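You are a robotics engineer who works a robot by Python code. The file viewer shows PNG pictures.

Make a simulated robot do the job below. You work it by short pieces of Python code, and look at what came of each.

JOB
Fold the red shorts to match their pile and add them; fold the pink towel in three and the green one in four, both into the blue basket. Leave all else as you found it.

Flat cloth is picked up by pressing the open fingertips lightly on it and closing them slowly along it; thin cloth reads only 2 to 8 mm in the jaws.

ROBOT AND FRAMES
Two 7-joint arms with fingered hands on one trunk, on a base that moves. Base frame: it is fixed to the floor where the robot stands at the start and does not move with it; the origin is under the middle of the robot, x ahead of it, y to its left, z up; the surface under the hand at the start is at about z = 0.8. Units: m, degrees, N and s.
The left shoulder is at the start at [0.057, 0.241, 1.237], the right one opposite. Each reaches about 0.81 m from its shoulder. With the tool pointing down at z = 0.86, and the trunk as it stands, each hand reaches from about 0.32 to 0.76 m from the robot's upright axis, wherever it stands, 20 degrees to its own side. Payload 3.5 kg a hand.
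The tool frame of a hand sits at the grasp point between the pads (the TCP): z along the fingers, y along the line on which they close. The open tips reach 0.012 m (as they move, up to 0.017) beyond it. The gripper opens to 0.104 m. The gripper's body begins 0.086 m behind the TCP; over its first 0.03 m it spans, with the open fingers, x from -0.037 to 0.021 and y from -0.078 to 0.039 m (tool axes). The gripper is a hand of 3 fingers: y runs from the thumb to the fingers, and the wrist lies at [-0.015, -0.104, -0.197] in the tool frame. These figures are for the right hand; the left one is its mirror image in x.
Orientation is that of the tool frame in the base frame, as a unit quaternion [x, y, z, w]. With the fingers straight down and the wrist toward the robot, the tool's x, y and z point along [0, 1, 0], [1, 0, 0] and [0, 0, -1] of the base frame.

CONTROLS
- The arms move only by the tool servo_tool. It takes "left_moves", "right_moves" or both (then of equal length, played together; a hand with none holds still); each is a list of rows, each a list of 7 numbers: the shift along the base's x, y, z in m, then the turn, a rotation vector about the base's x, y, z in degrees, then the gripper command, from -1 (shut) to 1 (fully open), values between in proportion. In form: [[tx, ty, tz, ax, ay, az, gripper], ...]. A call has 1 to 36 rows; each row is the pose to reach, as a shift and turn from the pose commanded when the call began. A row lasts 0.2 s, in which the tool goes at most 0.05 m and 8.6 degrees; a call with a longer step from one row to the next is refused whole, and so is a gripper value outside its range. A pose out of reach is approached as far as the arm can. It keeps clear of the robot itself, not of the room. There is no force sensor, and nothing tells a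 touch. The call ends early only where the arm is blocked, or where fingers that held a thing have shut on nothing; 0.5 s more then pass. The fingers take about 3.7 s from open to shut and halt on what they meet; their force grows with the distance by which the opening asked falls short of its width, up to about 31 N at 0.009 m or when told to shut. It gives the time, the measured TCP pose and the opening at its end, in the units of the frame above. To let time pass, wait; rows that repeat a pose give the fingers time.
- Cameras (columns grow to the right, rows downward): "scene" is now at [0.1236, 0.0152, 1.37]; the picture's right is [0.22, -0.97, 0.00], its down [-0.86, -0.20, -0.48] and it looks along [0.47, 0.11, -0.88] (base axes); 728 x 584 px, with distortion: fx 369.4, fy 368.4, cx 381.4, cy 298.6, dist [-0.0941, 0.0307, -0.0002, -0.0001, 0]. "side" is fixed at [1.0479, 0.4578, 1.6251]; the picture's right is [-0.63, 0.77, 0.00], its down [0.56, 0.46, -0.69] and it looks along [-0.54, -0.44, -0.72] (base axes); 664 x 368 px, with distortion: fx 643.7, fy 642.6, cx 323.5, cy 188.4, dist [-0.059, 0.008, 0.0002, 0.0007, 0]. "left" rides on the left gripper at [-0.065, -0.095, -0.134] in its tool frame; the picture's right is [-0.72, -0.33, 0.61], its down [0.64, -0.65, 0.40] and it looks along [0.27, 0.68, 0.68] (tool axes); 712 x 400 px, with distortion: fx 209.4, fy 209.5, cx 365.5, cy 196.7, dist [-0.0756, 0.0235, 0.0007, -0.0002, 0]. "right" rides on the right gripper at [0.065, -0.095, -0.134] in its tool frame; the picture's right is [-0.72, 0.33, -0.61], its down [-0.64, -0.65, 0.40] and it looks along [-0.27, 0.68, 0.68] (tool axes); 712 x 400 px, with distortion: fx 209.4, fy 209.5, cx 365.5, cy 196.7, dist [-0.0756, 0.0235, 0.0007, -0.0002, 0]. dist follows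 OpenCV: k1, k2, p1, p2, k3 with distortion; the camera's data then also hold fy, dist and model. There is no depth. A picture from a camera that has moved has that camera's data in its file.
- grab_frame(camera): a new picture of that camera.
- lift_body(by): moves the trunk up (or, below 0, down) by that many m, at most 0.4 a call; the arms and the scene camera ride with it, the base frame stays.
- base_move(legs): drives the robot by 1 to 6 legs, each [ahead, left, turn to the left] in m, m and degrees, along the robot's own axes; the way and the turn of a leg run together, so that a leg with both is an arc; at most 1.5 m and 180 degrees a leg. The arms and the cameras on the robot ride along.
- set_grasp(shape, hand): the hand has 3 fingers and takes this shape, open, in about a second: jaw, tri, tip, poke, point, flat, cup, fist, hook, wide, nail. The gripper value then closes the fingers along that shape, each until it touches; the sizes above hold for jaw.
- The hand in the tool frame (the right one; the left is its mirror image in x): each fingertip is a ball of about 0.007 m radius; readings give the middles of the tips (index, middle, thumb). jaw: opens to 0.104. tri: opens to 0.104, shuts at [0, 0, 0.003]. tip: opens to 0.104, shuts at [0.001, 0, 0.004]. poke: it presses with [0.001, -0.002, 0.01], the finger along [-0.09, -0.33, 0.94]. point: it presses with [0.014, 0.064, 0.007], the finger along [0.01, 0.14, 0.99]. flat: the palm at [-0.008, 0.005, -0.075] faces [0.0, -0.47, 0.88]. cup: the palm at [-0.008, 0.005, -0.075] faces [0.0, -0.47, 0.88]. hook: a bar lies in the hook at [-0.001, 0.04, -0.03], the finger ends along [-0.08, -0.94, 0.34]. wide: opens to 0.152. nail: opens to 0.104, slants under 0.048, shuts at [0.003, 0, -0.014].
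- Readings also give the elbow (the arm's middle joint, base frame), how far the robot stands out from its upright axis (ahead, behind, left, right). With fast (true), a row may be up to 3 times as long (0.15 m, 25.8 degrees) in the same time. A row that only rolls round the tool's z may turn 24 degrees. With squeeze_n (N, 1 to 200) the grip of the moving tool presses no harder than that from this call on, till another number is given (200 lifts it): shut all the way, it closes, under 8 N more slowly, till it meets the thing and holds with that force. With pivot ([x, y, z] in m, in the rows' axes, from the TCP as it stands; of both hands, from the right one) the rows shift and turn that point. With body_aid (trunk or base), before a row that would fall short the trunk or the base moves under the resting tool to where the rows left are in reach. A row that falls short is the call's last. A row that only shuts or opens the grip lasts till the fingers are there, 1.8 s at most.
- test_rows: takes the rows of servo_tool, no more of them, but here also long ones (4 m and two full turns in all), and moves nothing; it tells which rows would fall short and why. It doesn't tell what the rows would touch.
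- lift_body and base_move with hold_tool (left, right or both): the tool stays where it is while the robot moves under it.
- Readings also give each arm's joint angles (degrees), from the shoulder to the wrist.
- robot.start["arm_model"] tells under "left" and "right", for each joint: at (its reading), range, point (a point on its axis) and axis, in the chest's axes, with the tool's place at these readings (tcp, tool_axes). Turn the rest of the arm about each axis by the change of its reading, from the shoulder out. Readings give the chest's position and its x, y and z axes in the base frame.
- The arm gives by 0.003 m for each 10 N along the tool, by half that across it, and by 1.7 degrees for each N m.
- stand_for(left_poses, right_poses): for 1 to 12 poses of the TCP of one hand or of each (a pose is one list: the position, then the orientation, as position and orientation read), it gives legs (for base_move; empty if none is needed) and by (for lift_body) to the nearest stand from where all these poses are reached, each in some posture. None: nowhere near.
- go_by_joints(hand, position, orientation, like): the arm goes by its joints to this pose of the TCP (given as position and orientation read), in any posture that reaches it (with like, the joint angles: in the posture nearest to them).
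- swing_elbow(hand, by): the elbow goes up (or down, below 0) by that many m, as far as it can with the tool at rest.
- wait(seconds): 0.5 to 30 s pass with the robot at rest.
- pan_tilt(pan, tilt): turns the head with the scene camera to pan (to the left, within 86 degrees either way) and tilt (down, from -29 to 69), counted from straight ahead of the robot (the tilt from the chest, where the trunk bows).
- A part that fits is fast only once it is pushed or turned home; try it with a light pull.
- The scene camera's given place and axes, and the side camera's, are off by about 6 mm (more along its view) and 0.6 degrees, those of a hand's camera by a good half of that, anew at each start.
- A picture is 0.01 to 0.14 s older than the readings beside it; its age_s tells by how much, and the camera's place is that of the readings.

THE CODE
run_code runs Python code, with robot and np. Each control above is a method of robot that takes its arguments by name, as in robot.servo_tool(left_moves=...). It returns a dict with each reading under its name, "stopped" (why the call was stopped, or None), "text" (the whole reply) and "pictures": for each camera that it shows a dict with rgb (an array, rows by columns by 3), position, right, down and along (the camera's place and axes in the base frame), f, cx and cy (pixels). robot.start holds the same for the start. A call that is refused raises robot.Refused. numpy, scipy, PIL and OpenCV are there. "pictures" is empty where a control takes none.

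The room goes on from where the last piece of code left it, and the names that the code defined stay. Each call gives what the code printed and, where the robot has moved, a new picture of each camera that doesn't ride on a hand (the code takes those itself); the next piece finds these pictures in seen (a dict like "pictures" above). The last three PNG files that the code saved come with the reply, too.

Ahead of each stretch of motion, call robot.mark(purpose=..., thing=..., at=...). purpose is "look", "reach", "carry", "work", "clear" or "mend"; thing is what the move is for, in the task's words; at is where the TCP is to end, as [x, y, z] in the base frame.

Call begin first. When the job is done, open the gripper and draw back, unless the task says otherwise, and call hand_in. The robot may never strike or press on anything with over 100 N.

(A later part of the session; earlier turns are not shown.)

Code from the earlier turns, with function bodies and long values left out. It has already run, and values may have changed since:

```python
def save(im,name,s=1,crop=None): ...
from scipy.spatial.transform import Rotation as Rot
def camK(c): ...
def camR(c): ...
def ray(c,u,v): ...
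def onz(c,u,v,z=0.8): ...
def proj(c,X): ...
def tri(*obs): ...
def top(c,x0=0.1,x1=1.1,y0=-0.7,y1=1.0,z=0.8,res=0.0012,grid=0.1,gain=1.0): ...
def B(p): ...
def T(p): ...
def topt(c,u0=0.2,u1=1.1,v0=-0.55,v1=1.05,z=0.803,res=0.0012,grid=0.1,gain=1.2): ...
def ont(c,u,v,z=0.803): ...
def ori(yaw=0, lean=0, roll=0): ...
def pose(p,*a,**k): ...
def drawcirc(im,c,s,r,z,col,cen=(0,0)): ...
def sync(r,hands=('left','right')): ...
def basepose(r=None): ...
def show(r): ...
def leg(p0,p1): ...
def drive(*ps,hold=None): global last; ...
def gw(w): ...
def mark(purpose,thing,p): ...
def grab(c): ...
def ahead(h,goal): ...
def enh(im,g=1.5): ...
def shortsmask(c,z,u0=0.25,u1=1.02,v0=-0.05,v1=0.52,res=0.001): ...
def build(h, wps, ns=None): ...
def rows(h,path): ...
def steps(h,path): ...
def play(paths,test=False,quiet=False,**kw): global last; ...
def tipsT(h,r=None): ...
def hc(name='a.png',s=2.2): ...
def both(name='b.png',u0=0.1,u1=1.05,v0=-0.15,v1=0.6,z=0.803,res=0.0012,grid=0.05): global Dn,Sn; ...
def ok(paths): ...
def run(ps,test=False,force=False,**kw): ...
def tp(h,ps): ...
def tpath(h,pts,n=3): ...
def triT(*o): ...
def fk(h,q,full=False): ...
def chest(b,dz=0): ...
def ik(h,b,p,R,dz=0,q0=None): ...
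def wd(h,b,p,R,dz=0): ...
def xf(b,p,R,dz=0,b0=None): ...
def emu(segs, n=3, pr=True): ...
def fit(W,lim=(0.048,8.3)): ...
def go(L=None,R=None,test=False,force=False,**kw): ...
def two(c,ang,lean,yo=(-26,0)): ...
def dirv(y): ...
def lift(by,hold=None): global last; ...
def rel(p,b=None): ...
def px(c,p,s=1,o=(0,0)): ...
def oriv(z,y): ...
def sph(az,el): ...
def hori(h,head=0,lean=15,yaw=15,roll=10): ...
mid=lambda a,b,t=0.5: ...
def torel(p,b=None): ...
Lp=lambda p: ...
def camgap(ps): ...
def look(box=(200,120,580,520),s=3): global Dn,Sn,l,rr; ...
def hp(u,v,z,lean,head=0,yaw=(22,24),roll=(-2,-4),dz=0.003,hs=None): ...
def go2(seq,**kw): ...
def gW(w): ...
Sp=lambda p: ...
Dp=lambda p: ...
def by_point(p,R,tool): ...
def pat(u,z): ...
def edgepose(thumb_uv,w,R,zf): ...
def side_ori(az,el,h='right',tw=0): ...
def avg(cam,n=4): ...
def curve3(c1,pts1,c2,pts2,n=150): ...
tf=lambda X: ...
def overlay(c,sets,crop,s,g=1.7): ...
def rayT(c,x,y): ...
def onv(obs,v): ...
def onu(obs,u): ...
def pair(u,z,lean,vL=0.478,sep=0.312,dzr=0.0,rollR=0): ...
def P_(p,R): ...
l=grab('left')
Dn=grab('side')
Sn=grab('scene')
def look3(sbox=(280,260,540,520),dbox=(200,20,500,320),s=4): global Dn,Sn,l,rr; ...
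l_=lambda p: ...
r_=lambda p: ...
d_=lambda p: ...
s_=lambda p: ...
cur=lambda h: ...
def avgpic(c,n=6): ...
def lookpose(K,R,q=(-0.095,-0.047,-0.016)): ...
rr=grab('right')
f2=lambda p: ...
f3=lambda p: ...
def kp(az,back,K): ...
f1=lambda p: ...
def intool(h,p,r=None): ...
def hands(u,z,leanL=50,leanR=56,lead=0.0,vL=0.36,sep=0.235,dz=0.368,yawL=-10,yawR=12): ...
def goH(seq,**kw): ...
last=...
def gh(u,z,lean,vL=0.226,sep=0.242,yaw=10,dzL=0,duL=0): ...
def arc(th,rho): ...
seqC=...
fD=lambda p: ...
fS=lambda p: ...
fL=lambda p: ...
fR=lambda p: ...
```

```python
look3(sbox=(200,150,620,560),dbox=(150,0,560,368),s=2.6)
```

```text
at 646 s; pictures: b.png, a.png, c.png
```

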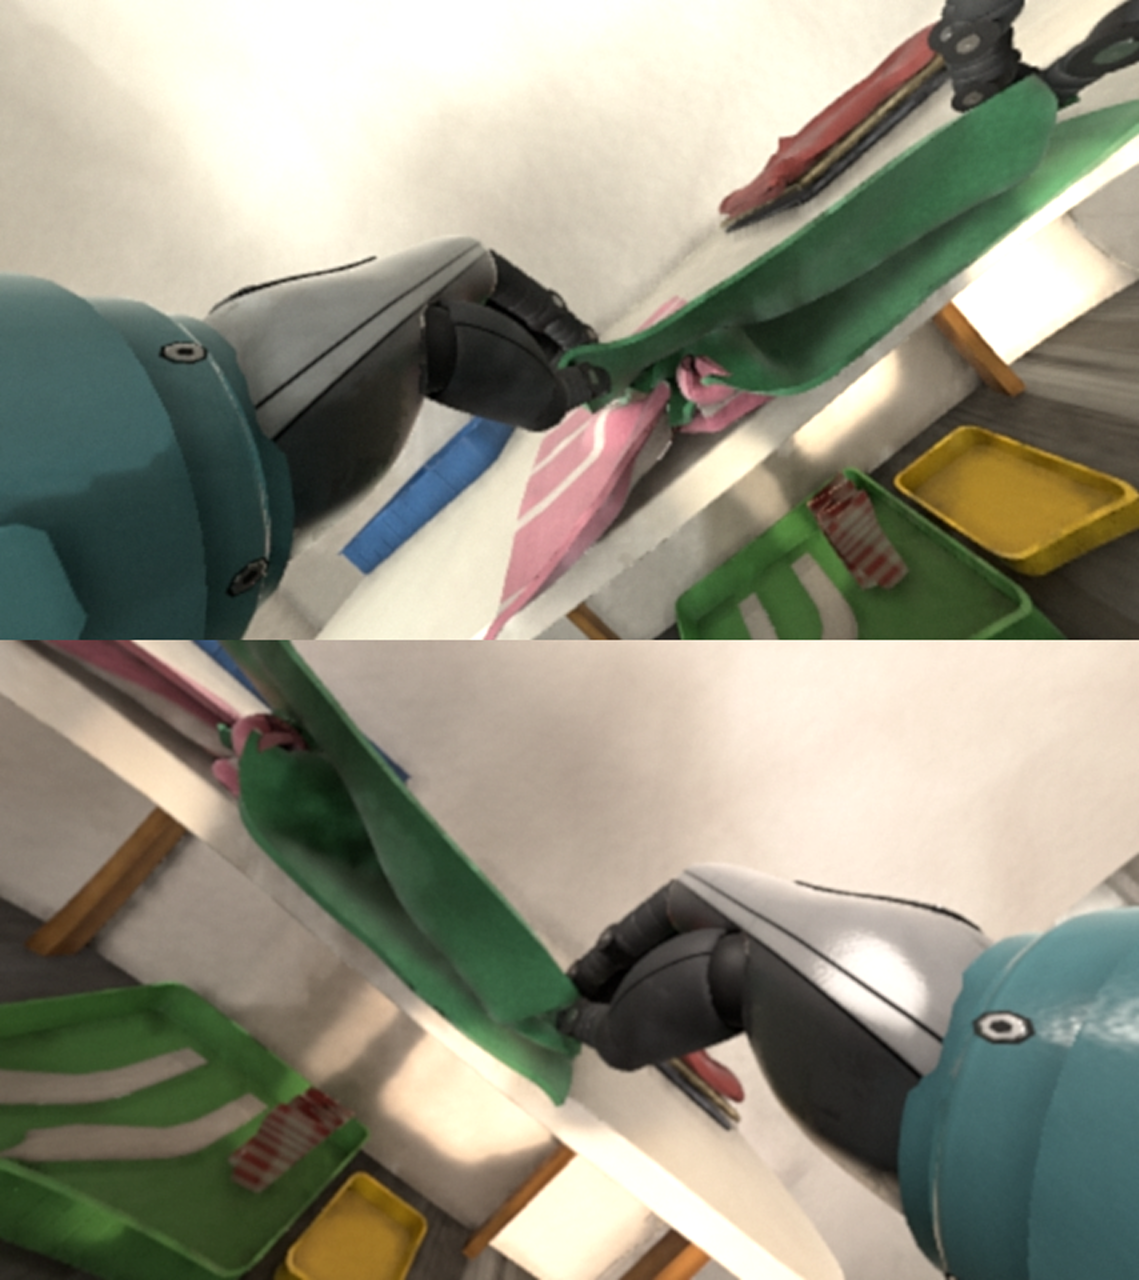

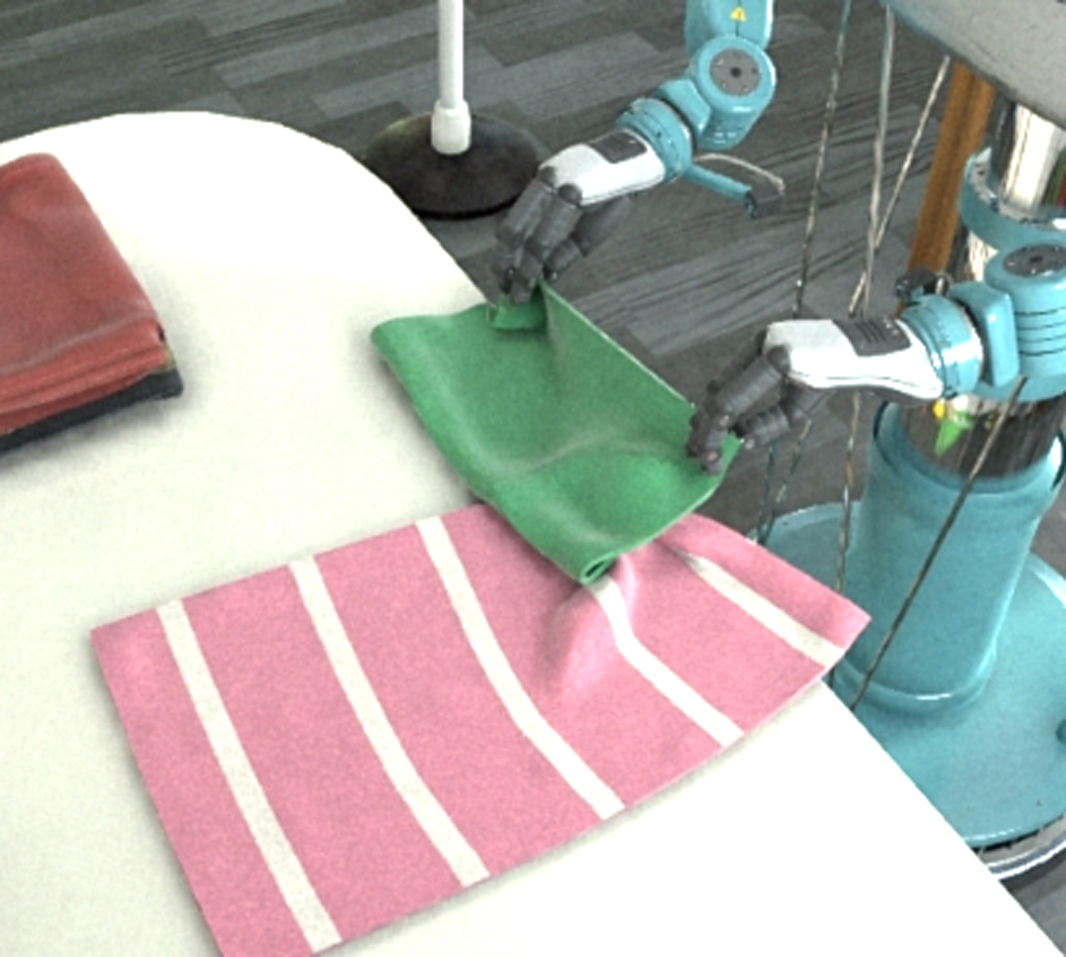

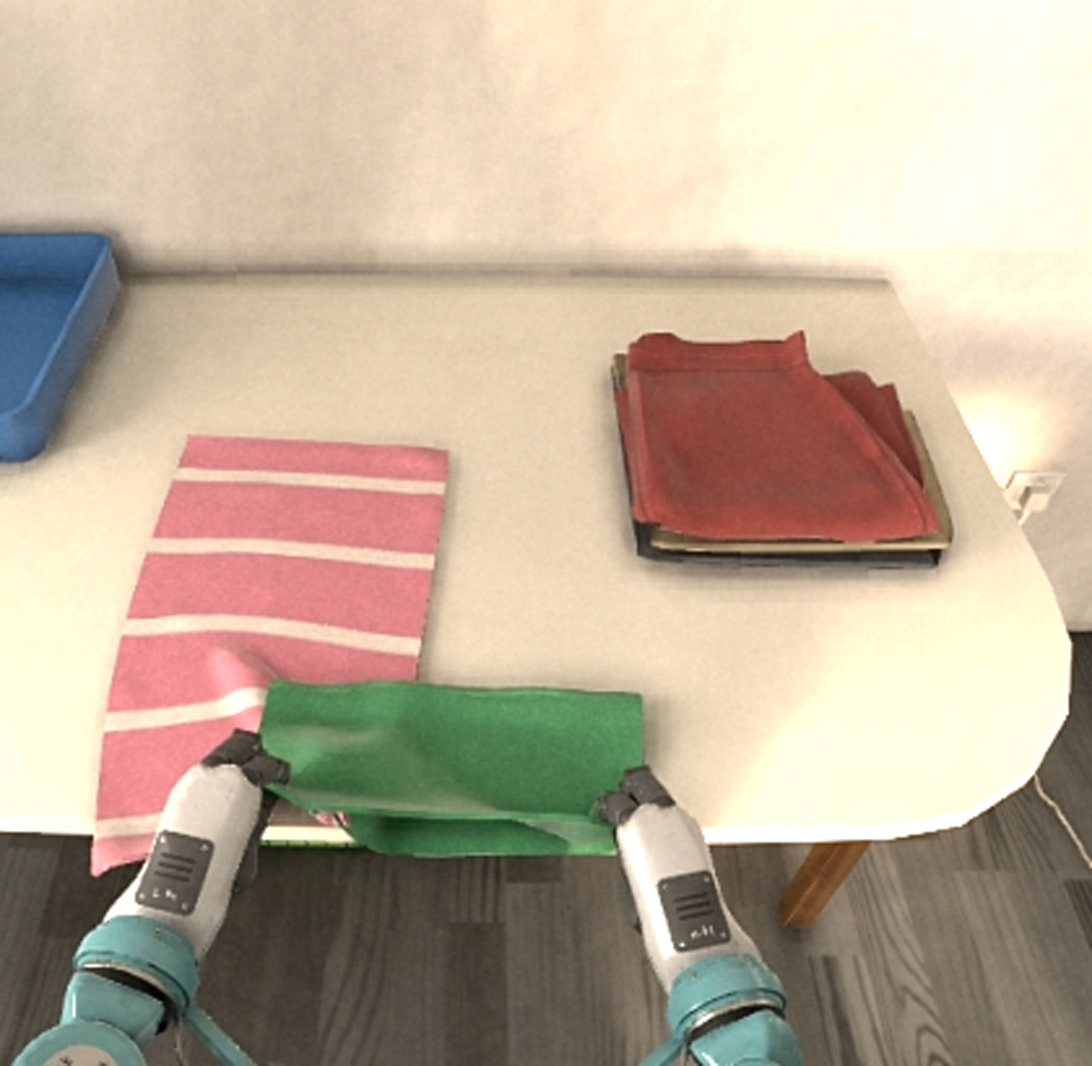

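```python
mark('work','green towel',(0.305,0.0015,0.832))
R_=[((0.308,0.0015,0.874),None,None,2),((0.358,0.0015,0.910),None,None,4),((0.333,0.0015,0.872),None,None,3),((0.306,0.0015,0.832),ori(10,46),None,4)]
L_=[((0.307,0.244,0.897),None,None,2),((0.353,0.244,0.925),None,None,4),((0.328,0.244,0.897),None,None,3),((0.299,0.244,0.868),ori(-10,46),None,4)]
go(L=L_,R=R_)
look3(sbox=(220,340,520,520),dbox=(260,60,500,280),s=4)
```

```text
t 648.6 stopped None base [-0.127  0.112  0.5  ] chest [-0.11   0.107  1.349]
  left [0.299  0.2445 0.8685] w 0.0004 q [-7.9, 19.2, -34.4, 88.0, -107.9, -27.2, 124.1] elb [-0.12  0.43  1.06]
  right [0.3063 0.0018 0.8323] w 0.0007 q [7.5, 21.6, -59.6, 74.2, -94.9, -45.7, 127.3] elb [-0.05 -0.22  1.06]
at 649 s; pictures: scene, side, b.png, a.png, c.png
```

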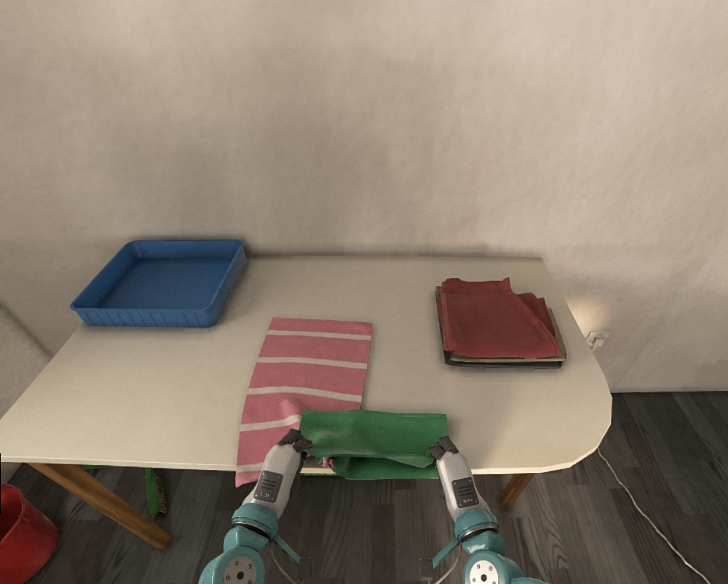

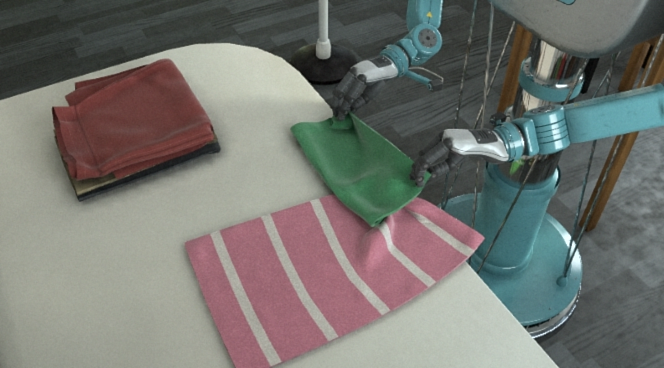

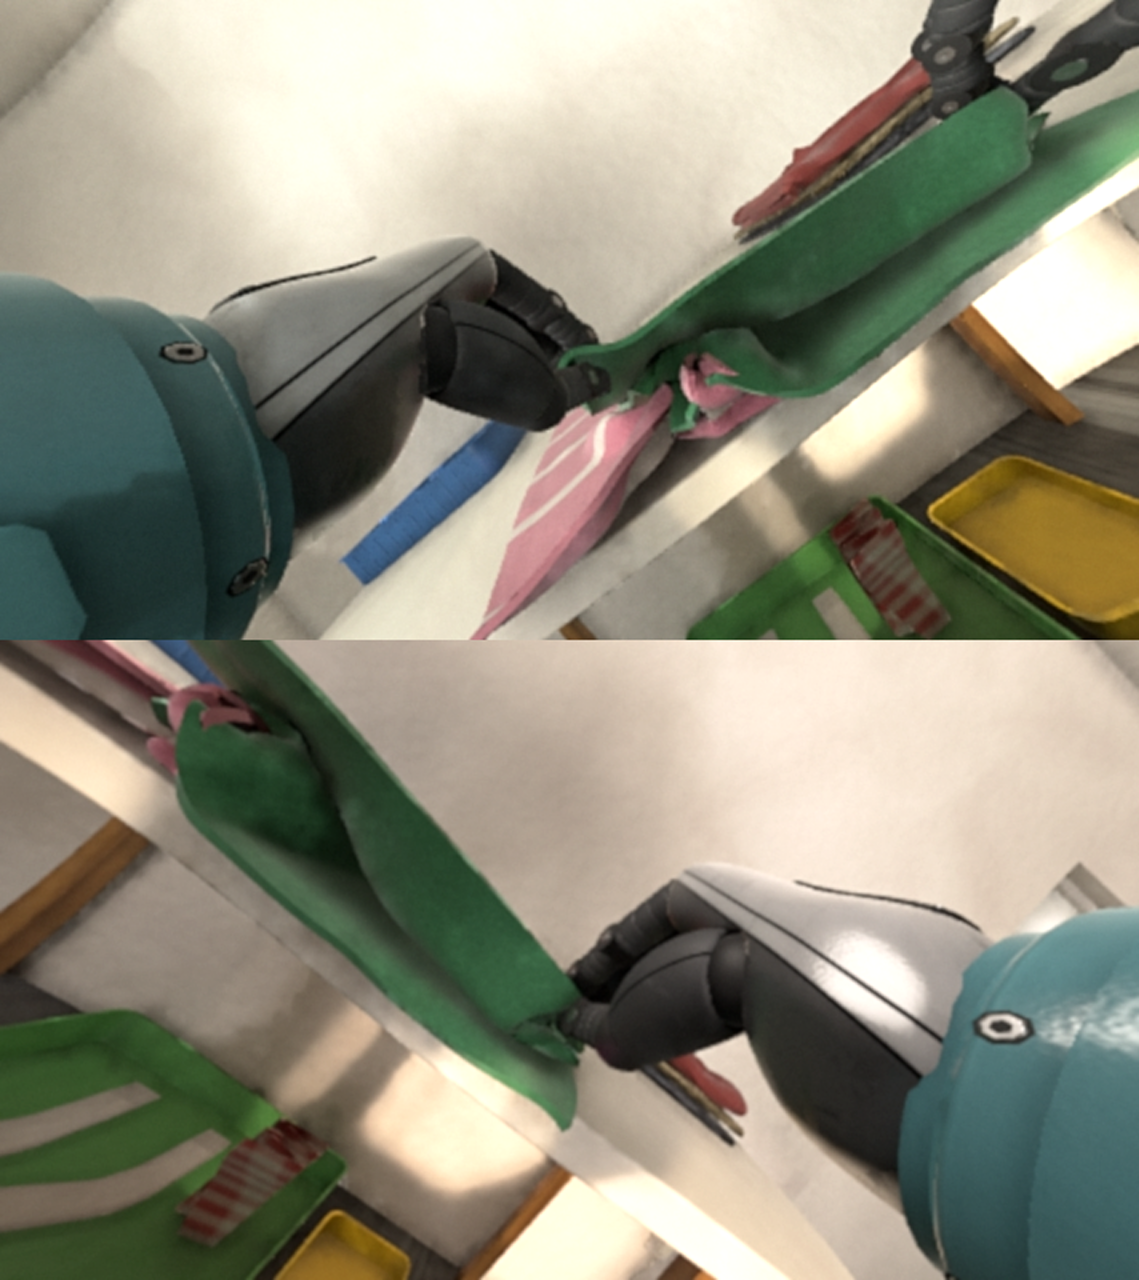

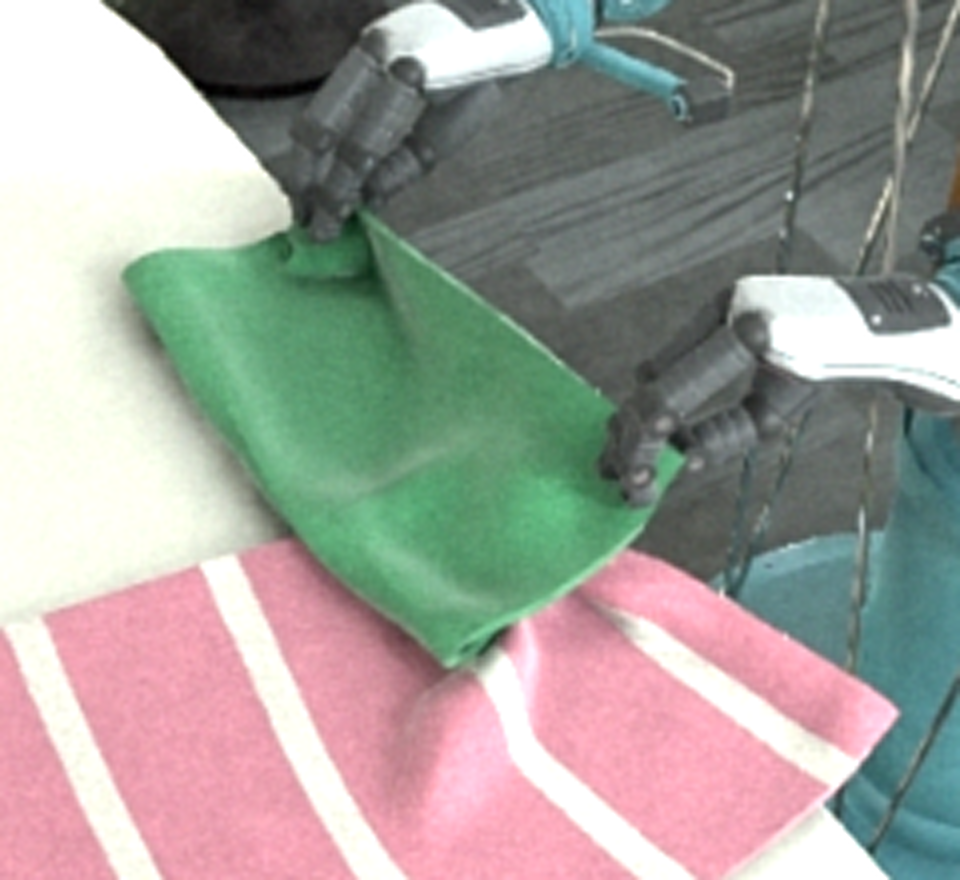

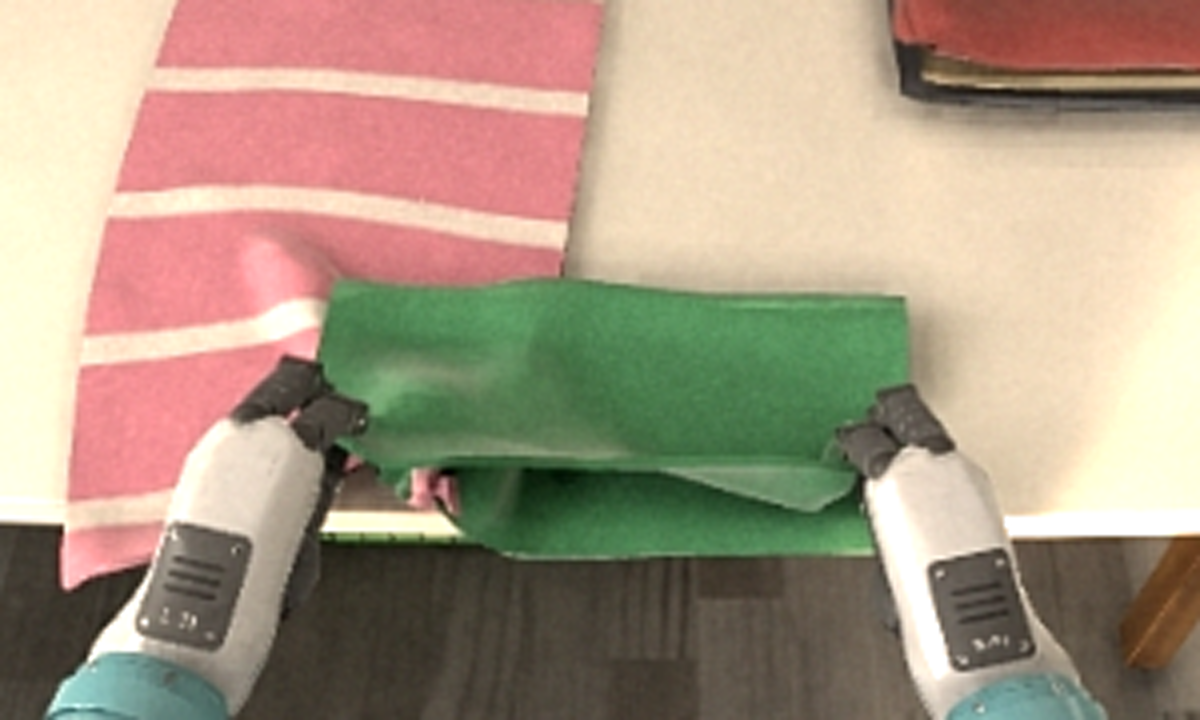

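```python
mark('clear','green towel',(0.215,-0.01,0.885))
g=gw(0.042)
R_=[((0.294,0.0015,0.840),None,g,6),((0.258,-0.003,0.852),None,None,3),((0.215,-0.012,0.885),ori(10,40),gw(0.052),3)]
L_=[((0.288,0.246,0.876),None,g,6),((0.252,0.252,0.888),None,None,3),((0.212,0.262,0.915),ori(-10,40),gw(0.052),3)]
go(L=L_,R=R_)
look3(sbox=(220,340,520,520),dbox=(260,60,500,280),s=4)
```

```text
t 652.6 stopped None base [-0.127  0.112  0.5  ] chest [-0.109  0.107  1.35 ]
  left [0.2123 0.2628 0.9148] w 0.0504 q [-30.9, 17.4, -20.4, 113.9, -84.9, -15.2, 91.1] elb [-0.23  0.43  1.09]
  right [ 0.2154 -0.0116  0.8851] w 0.0505 q [-8.4, 33.0, -55.6, 104.8, -80.5, -47.1, 103.6] elb [-0.12 -0.28  1.08]
at 653 s; pictures: scene, side, b.png, a.png, c.png
```

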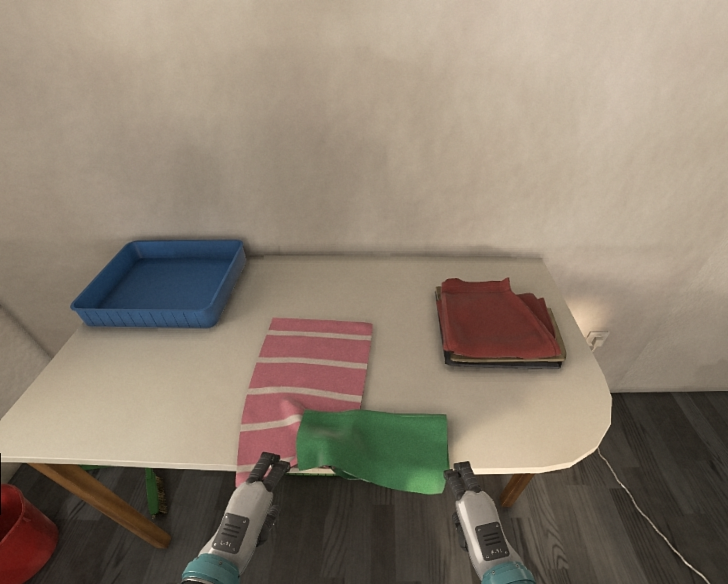

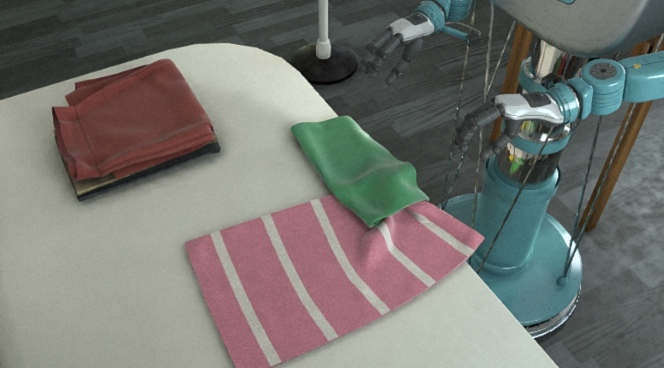

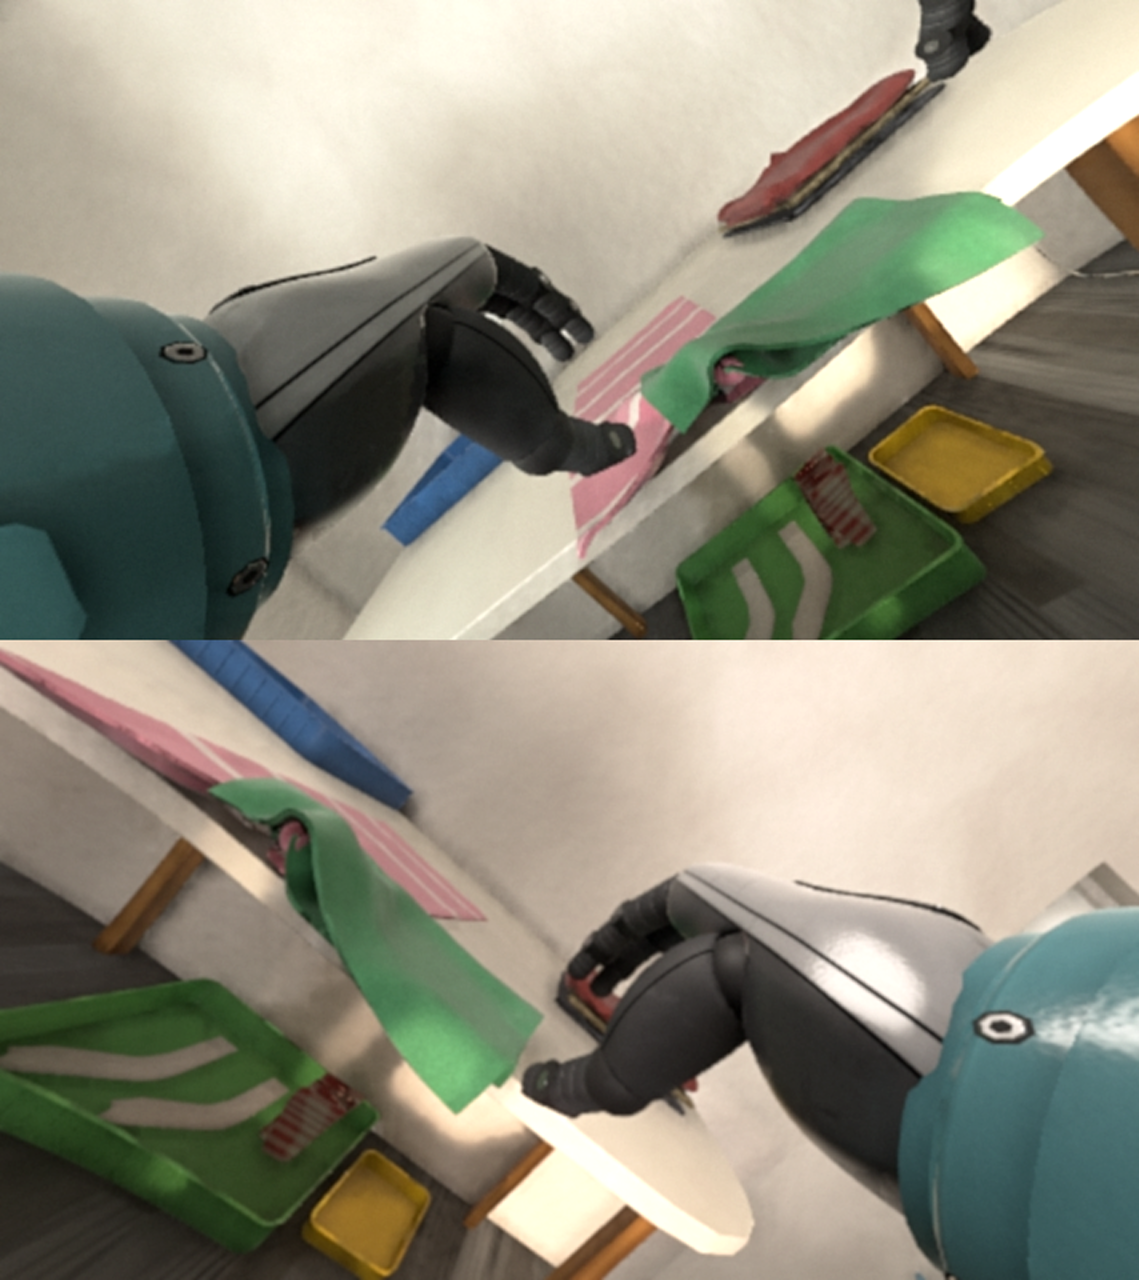

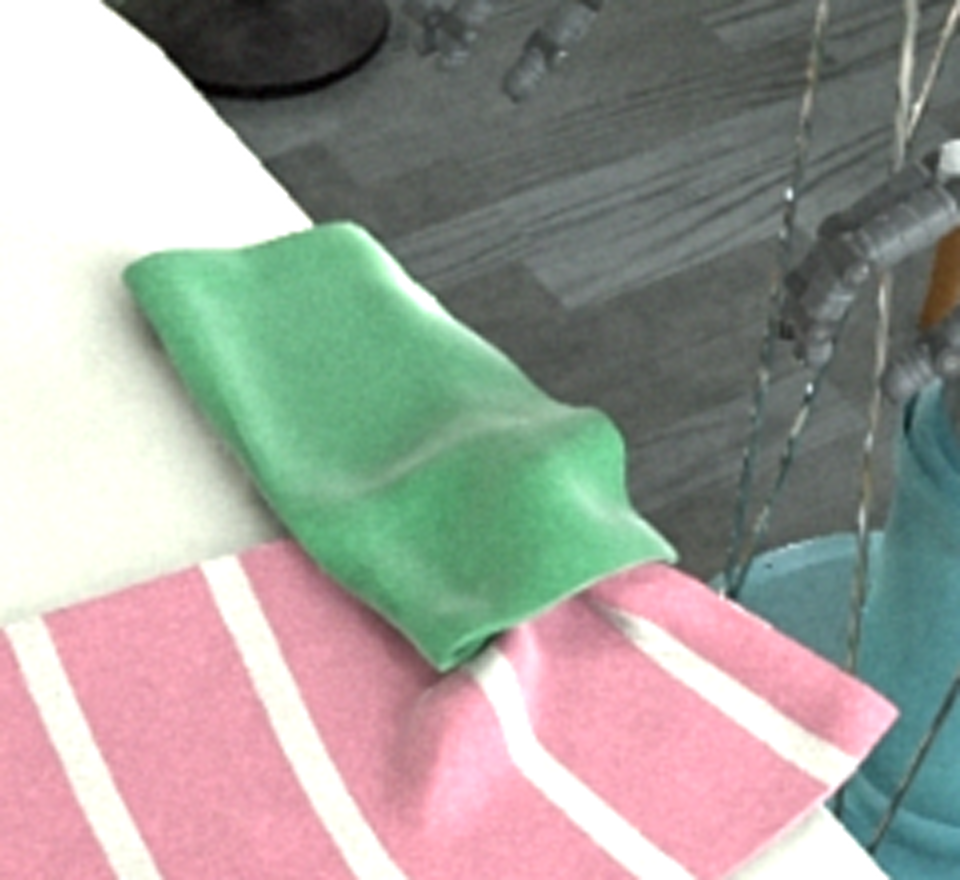

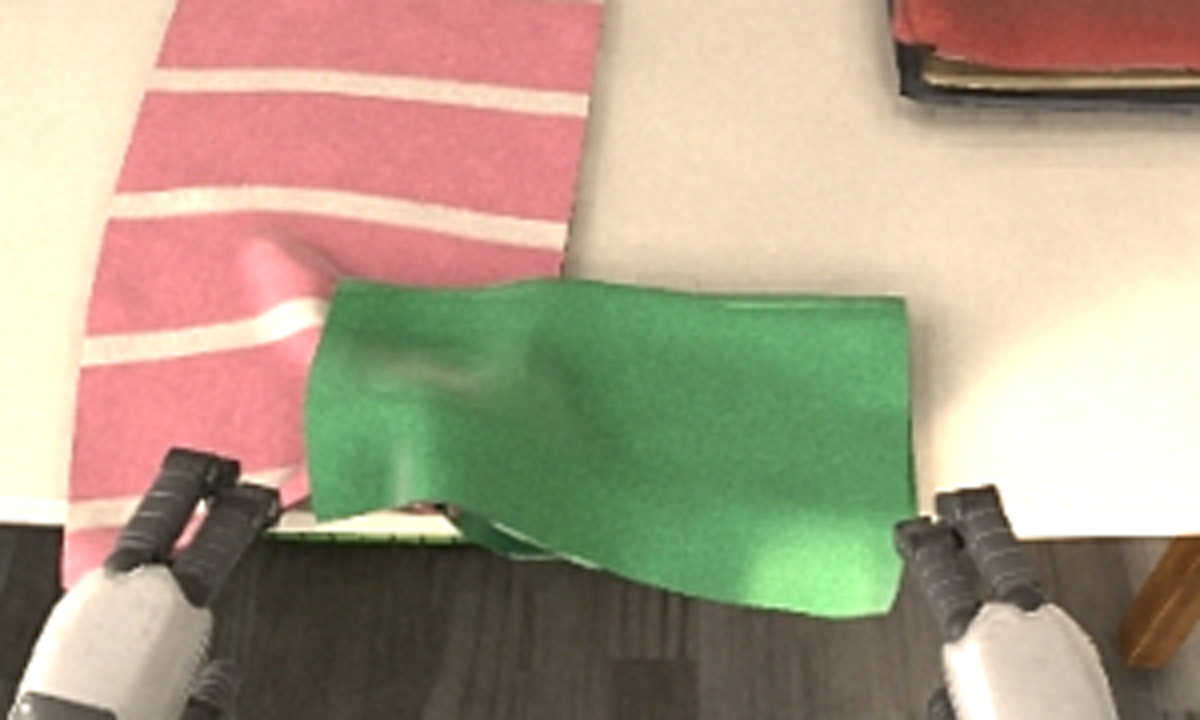

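```python
so=(220,340); do=(260,60)
print('G3',triT(px(l,(1043,235),1.6),px(rr,(457,472),1.6),px(Sn,(893,612),4,so)))
print('G4',triT(px(l,(1001,205),1.6),px(rr,(498,447),1.6)))
print('foldR',triT(px(l,(855,199),1.6),px(rr,(542,378),1.6),px(Sn,(905,298),4,so),px(Dn,(124,272),4,do)))
print('G2',triT(px(l,(683,431),1.6),px(rr,(210,152),1.6),px(Sn,(316,520),4,so),px(Dn,(678,558),4,do)))
print('foldL',triT(px(Sn,(340,280),4,so),px(Dn,(443,668),4,do)))
la=avgpic('left'); ra=avgpic('right')
save(enh(la['rgb'],1.2),'a.png',4,(380,100,680,290))
save(enh(ra['rgb'],1.2),'b.png',4,(110,60,370,320))
sa=avgpic('scene')
save(topt(sa,0.2,0.72,-0.1,0.45,z=0.81,res=0.0006,grid=0.05),'c.png')
```

```text
G3 (array([ 0.2526, -0.0061,  0.7771]), array([0.0033, 0.0033, 0.0028]))
G4 (array([ 0.2715, -0.0162,  0.7982]), array([0.0022, 0.0022]))
foldR (array([ 0.3997, -0.0292,  0.8198]), array([0.0084, 0.0077, 0.0046, 0.0065]))
G2 (array([0.2775, 0.2564, 0.8228]), array([0.0031, 0.0063, 0.0057, 0.0081]))
foldL (array([0.4031, 0.264 , 0.8299]), array([0.0052, 0.0052]))
at 653 s; pictures: a.png, b.png, c.png
```

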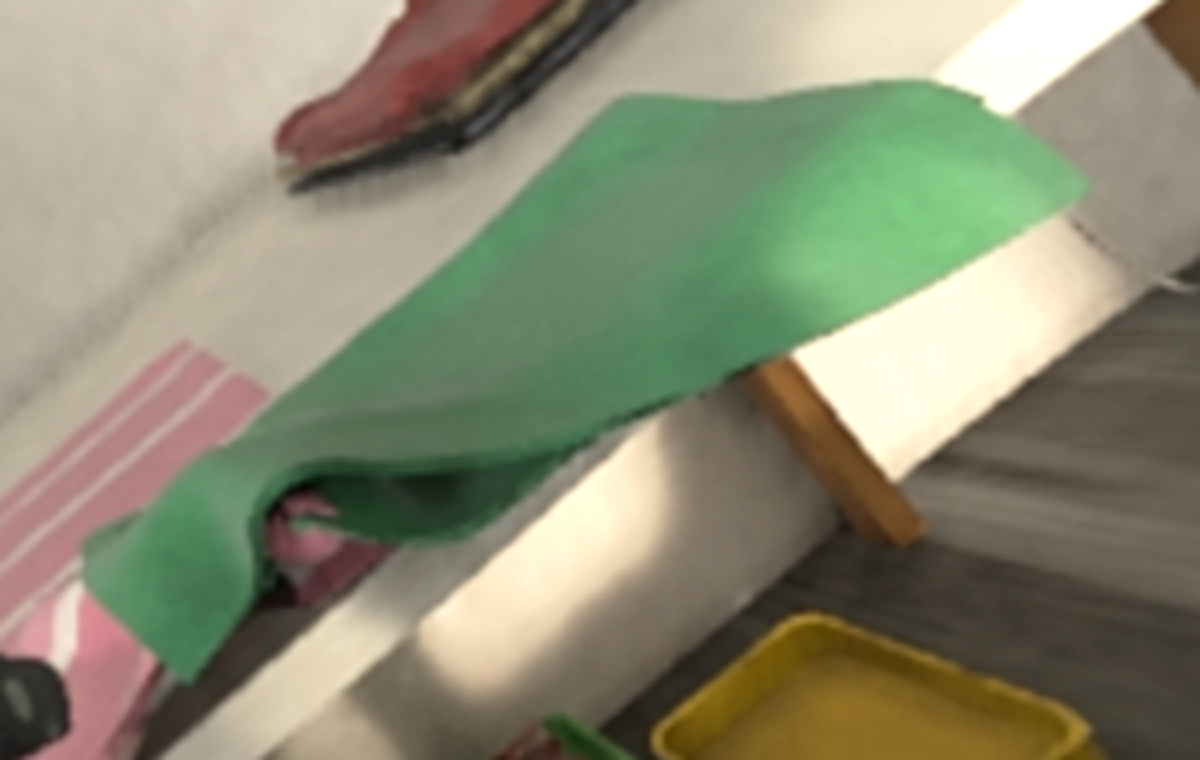

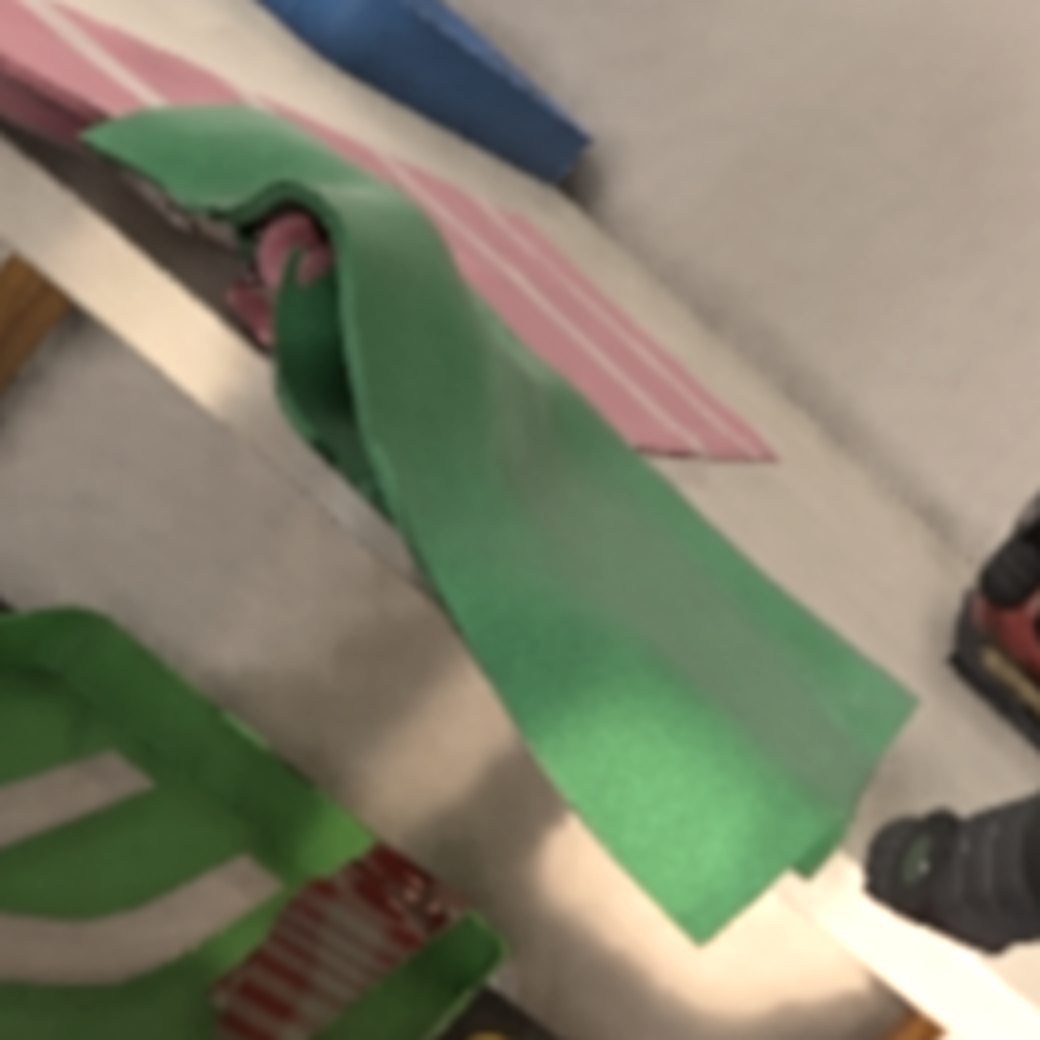

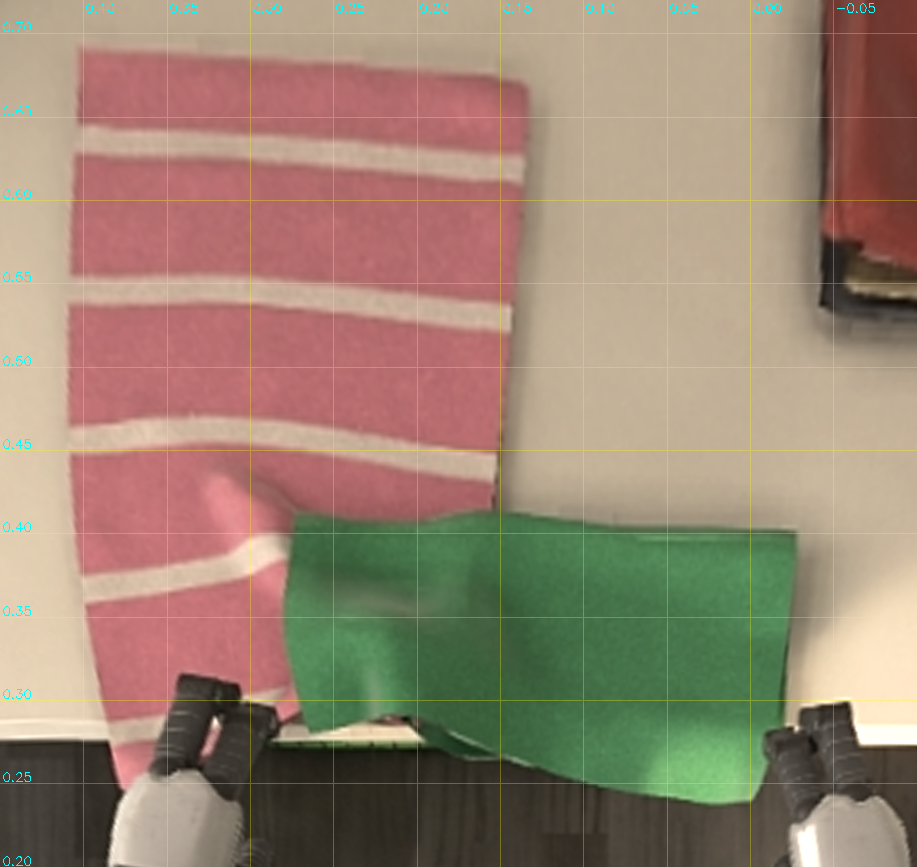

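```python
def thumbpose(tp,w,R): return np.array(tp)-T(R.apply([0,-(w/2+0.007),0.002]))
def fingerz(tp,w,R): return thumbpose(tp,w,R)+T(R.apply([0,w/2+0.006,0.0035]))
Ru=lambda th: Rot.from_rotvec(B([1,0,0])*np.radians(-th))
for psi,lam in [(50,50),(40,50),(30,52),(40,45)]:
    R1=ori(psi,lam); w=0.076
    W=[(thumbpose((0.235,-0.02,0.765),w,R1),R1,gw(w),7),(thumbpose((0.268,0.012,0.752),w,R1),R1,None,3),(thumbpose((0.256,0.012,0.803),0.05,R1),R1,gw(0.05),5)]
    print(psi,lam,fingerz((0.268,0.012,0.752),w,R1).round(3))
    go(R=W,test=True)
print(robot.start['chest position'], last['chest position'])
print([ (j['range']) for j in robot.start['arm_model']['right']['joints']] if 'joints' in robot.start['arm_model']['right'] else robot.start['arm_model']['right'])
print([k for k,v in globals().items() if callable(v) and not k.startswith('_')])
```

```text
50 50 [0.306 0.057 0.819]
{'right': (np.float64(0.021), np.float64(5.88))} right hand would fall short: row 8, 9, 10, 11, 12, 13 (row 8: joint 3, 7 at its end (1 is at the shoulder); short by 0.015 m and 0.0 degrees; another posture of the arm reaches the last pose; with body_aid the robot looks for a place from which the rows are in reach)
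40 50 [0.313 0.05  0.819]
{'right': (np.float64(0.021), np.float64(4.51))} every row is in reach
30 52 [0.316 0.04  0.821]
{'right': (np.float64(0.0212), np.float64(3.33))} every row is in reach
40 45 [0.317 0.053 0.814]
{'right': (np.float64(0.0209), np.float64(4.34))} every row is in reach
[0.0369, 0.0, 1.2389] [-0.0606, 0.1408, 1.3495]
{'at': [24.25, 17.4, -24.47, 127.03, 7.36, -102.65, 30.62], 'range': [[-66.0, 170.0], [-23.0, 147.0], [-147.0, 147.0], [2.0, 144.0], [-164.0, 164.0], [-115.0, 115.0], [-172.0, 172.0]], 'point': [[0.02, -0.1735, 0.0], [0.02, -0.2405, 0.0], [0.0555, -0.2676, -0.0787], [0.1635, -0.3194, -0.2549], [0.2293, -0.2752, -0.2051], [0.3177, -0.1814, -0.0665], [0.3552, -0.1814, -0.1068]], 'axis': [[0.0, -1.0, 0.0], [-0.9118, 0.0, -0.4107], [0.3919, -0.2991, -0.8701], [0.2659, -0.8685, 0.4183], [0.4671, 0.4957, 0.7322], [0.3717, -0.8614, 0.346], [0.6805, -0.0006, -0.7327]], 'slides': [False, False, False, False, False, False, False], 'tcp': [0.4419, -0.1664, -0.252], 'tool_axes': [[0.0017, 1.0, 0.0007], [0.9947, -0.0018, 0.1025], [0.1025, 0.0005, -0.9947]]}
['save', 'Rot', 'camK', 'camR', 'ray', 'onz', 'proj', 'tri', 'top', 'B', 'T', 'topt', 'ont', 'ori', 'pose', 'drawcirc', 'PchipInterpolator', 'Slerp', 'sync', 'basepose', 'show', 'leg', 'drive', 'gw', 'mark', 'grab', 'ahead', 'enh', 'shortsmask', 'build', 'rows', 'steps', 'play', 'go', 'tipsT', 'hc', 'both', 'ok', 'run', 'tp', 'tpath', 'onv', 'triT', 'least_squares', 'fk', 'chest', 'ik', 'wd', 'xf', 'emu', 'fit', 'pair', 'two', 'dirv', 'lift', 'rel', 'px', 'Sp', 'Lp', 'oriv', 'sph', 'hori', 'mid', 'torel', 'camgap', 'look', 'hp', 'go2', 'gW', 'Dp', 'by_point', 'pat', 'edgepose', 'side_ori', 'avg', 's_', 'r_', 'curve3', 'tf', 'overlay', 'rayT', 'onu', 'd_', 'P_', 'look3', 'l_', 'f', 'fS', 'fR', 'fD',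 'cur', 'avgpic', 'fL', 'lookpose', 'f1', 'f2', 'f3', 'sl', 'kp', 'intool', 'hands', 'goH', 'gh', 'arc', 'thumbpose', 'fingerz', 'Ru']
at 653 s; pictures: scene, side
```

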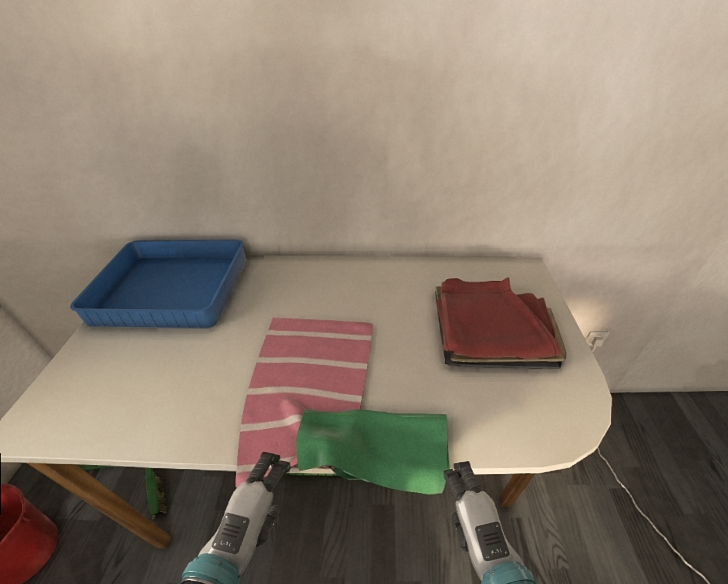

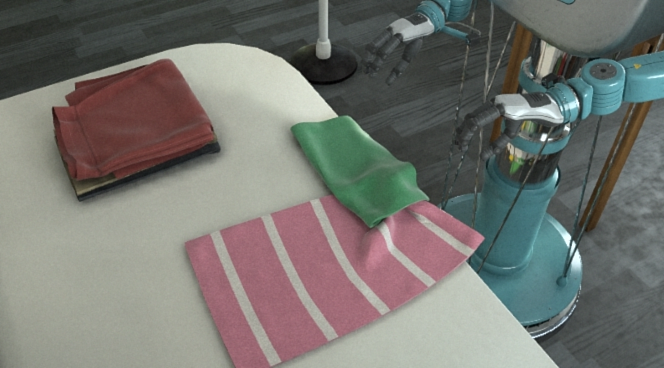

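```python
def flipW(psi,thend,lam0=45,u=0.335,lamend=90):
    W=[]
    for s,(v,z) in zip([0,0.25,0.55,0.8,1.0],[(-0.003,0.828),(0.035,0.885),(0.11,0.935),(0.19,0.915),(0.25,0.868)]):
        W.append(((u,v,z),Ru(thend*s)*ori(psi,lam0+(lamend-lam0)*min(1,s*1.3)),None,4))
    return W
def tst(h,W):
    g,t=ok({h:build(h,W)}); return g,t[:260]
for psi in (30,45,60,75):
    for th in (80,100,120):
        print('R',psi,th,tst('right',flipW(psi,th)))
for psi in (-20,0,20,40):
    for th in (90,120,150):
        print('L',psi,th,tst('left',flipW(psi,th)))
```

```text
R 30 80 (True, 'every row is in reach')
R 30 100 (True, 'every row is in reach')
R 30 120 (False, 'right hand would fall short: row 20 (row 20: the arm would meet the other arm; short by 0.011 m and 3.0 degrees; the last pose is in reach with the trunk moved by -0.05 m; with body_aid the robot looks for a place from which the rows are in reach)')
R 45 80 (True, 'every row is in reach')
R 45 100 (True, 'every row is in reach')
R 45 120 (True, 'every row is in reach')
R 60 80 (False, 'right hand would fall short: row 3, 4, 5, 6 (row 3: joint 7 at its end (1 is at the shoulder); short by 0.005 m and 2.0 degrees; another posture of the arm reaches the last pose; with body_aid the robot looks for a place from which the rows are in reach)')
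R 60 100 (False, 'right hand would fall short: row 3, 4, 5, 6 (row 3: joint 7 at its end (1 is at the shoulder); short by 0.005 m and 2.0 degrees; another posture of the arm reaches the last pose; with body_aid the robot looks for a place from which the rows are in reach)')
R 60 120 (False, 'right hand would fall short: row 3, 4, 5, 6, 19, 20 (row 3: joint 7 at its end (1 is at the shoulder); short by 0.005 m and 2.0 degrees; the last pose is in reach with the trunk moved by -0.1 m; with body_aid the robot looks for a place from which the rows are')
R 75 80 (False, 'right hand would fall short: row 3, 4, 5, 6, 7, 8, 9, 10, 11, 12, 13, 14, 15, 16, 17, 18, 19, 20 (row 3: joint 7 at its end (1 is at the shoulder); short by 0.017 m and 9.0 degrees; another posture of the arm reaches the last pose; with body_aid the robot look')
R 75 100 (False, 'right hand would fall short: row 3, 4, 5, 6, 7, 8, 9, 10, 11 (row 3: joint 7 at its end (1 is at the shoulder); short by 0.017 m and 9.0 degrees; another posture of the arm reaches the last pose; with body_aid the robot looks for a place from which the rows ar')
R 75 120 (False, 'right hand would fall short: row 3, 4, 5, 6, 7, 8, 9, 10, 20 (row 3: joint 7 at its end (1 is at the shoulder); short by 0.017 m and 9.0 degrees; the last pose is in reach with the trunk moved by -0.15 m; with body_aid the robot looks for a place from which th')
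L -20 90 (False, "left hand would fall short: row 4, 5, 6, 7, 8, 9, 10, 11, 12, 13, 14, 15, 16, 17, 18, 19, 20 (row 4: the arm would meet the robot's body; short by 0.008 m and 1.0 degrees; the last pose is in reach with the trunk moved by -0.15 m; with body_aid the robot looks")
L -20 120 (False, "left hand would fall short: row 4, 5, 6, 7, 8, 9, 10, 11, 12, 13, 14, 15, 16, 17, 18, 19, 20 (row 4: the arm would meet the robot's body; short by 0.008 m and 1.0 degrees; the last pose is in reach with the trunk moved by -0.1 m; with body_aid the robot looks ")
L -20 150 (False, "left hand would fall short: row 4, 5, 6, 7, 8, 9, 10, 11, 12, 13, 14, 15, 16, 17, 18, 19, 20 (row 4: the arm would meet the robot's body; short by 0.008 m and 1.0 degrees; another posture of the arm reaches the last pose; with body_aid the robot looks for a pl")
L 0 90 (False, "left hand would fall short: row 3, 4, 5, 6, 7, 8, 9, 10, 11, 12, 13, 14, 15, 16, 17, 18, 19, 20 (row 3: the arm would meet the robot's body; short by 0.022 m and 1.0 degrees; the last pose is in reach with the trunk moved by -0.05 m; with body_aid the robot lo")
L 0 120 (False, "left hand would fall short: row 3, 4, 5, 6, 7, 8, 9, 10, 11, 12, 13, 14, 15, 16, 17, 18, 19, 20 (row 3: the arm would meet the robot's body; short by 0.022 m and 1.0 degrees; another posture of the arm reaches the last pose; with body_aid the robot looks for a")
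L 0 150 (False, "left hand would fall short: row 3, 4, 5, 6, 7, 8, 9, 10, 11, 12, 13, 14, 15, 16, 17, 18, 19, 20 (row 3: the arm would meet the robot's body; short by 0.022 m and 1.0 degrees; another posture of the arm reaches the last pose; with body_aid the robot looks for a")
L 20 90 (False, "left hand would fall short: row 3, 4, 5, 6, 7, 8, 9, 10, 11, 12, 13, 14, 15, 16, 17, 18, 19, 20 (row 3: the arm would meet the robot's body; short by 0.056 m and 7.0 degrees; another posture of the arm reaches the last pose; with body_aid the robot looks for a")
L 20 120 (False, "left hand would fall short: row 3, 4, 5, 6, 7, 8, 9, 10, 11, 13, 14, 15, 16, 17, 18, 19, 20 (row 3: the arm would meet the robot's body; short by 0.056 m and 7.0 degrees; another posture of the arm reaches the last pose; with body_aid the robot looks for a pla")
L 20 150 (False, "left hand would fall short: row 3, 4, 5, 6, 7, 8, 9, 10, 11, 12, 13, 14, 15, 16, 17, 18, 19, 20 (row 3: the arm would meet the robot's body; short by 0.056 m and 7.0 degrees; another posture of the arm reaches the last pose; with body_aid the robot looks for a")
L 40 90 (False, "left hand would fall short: row 2, 3, 4, 5, 6, 7, 8, 9, 10, 11, 12, 13, 14 (row 2: the arm would meet the robot's body; short by 0.011 m and 1.0 degrees; another posture of the arm reaches the last pose; with body_aid the robot looks for a place from which the")
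L 40 120 (False, "left hand would fall short: row 2, 3, 4, 5, 6, 7, 8, 9, 10, 11, 12 (row 2: the arm would meet the robot's body; short by 0.011 m and 1.0 degrees; another posture of the arm reaches the last pose; with body_aid the robot looks for a place from which the rows ar")
L 40 150 (False, "left hand would fall short: row 2, 3, 4, 5, 6, 7, 8, 9, 10, 11 (row 2: the arm would meet the robot's body; short by 0.011 m and 1.0 degrees; another posture of the arm reaches the last pose; with body_aid the robot looks for a place from which the rows are in")
at 653 s; pictures: scene, side
```

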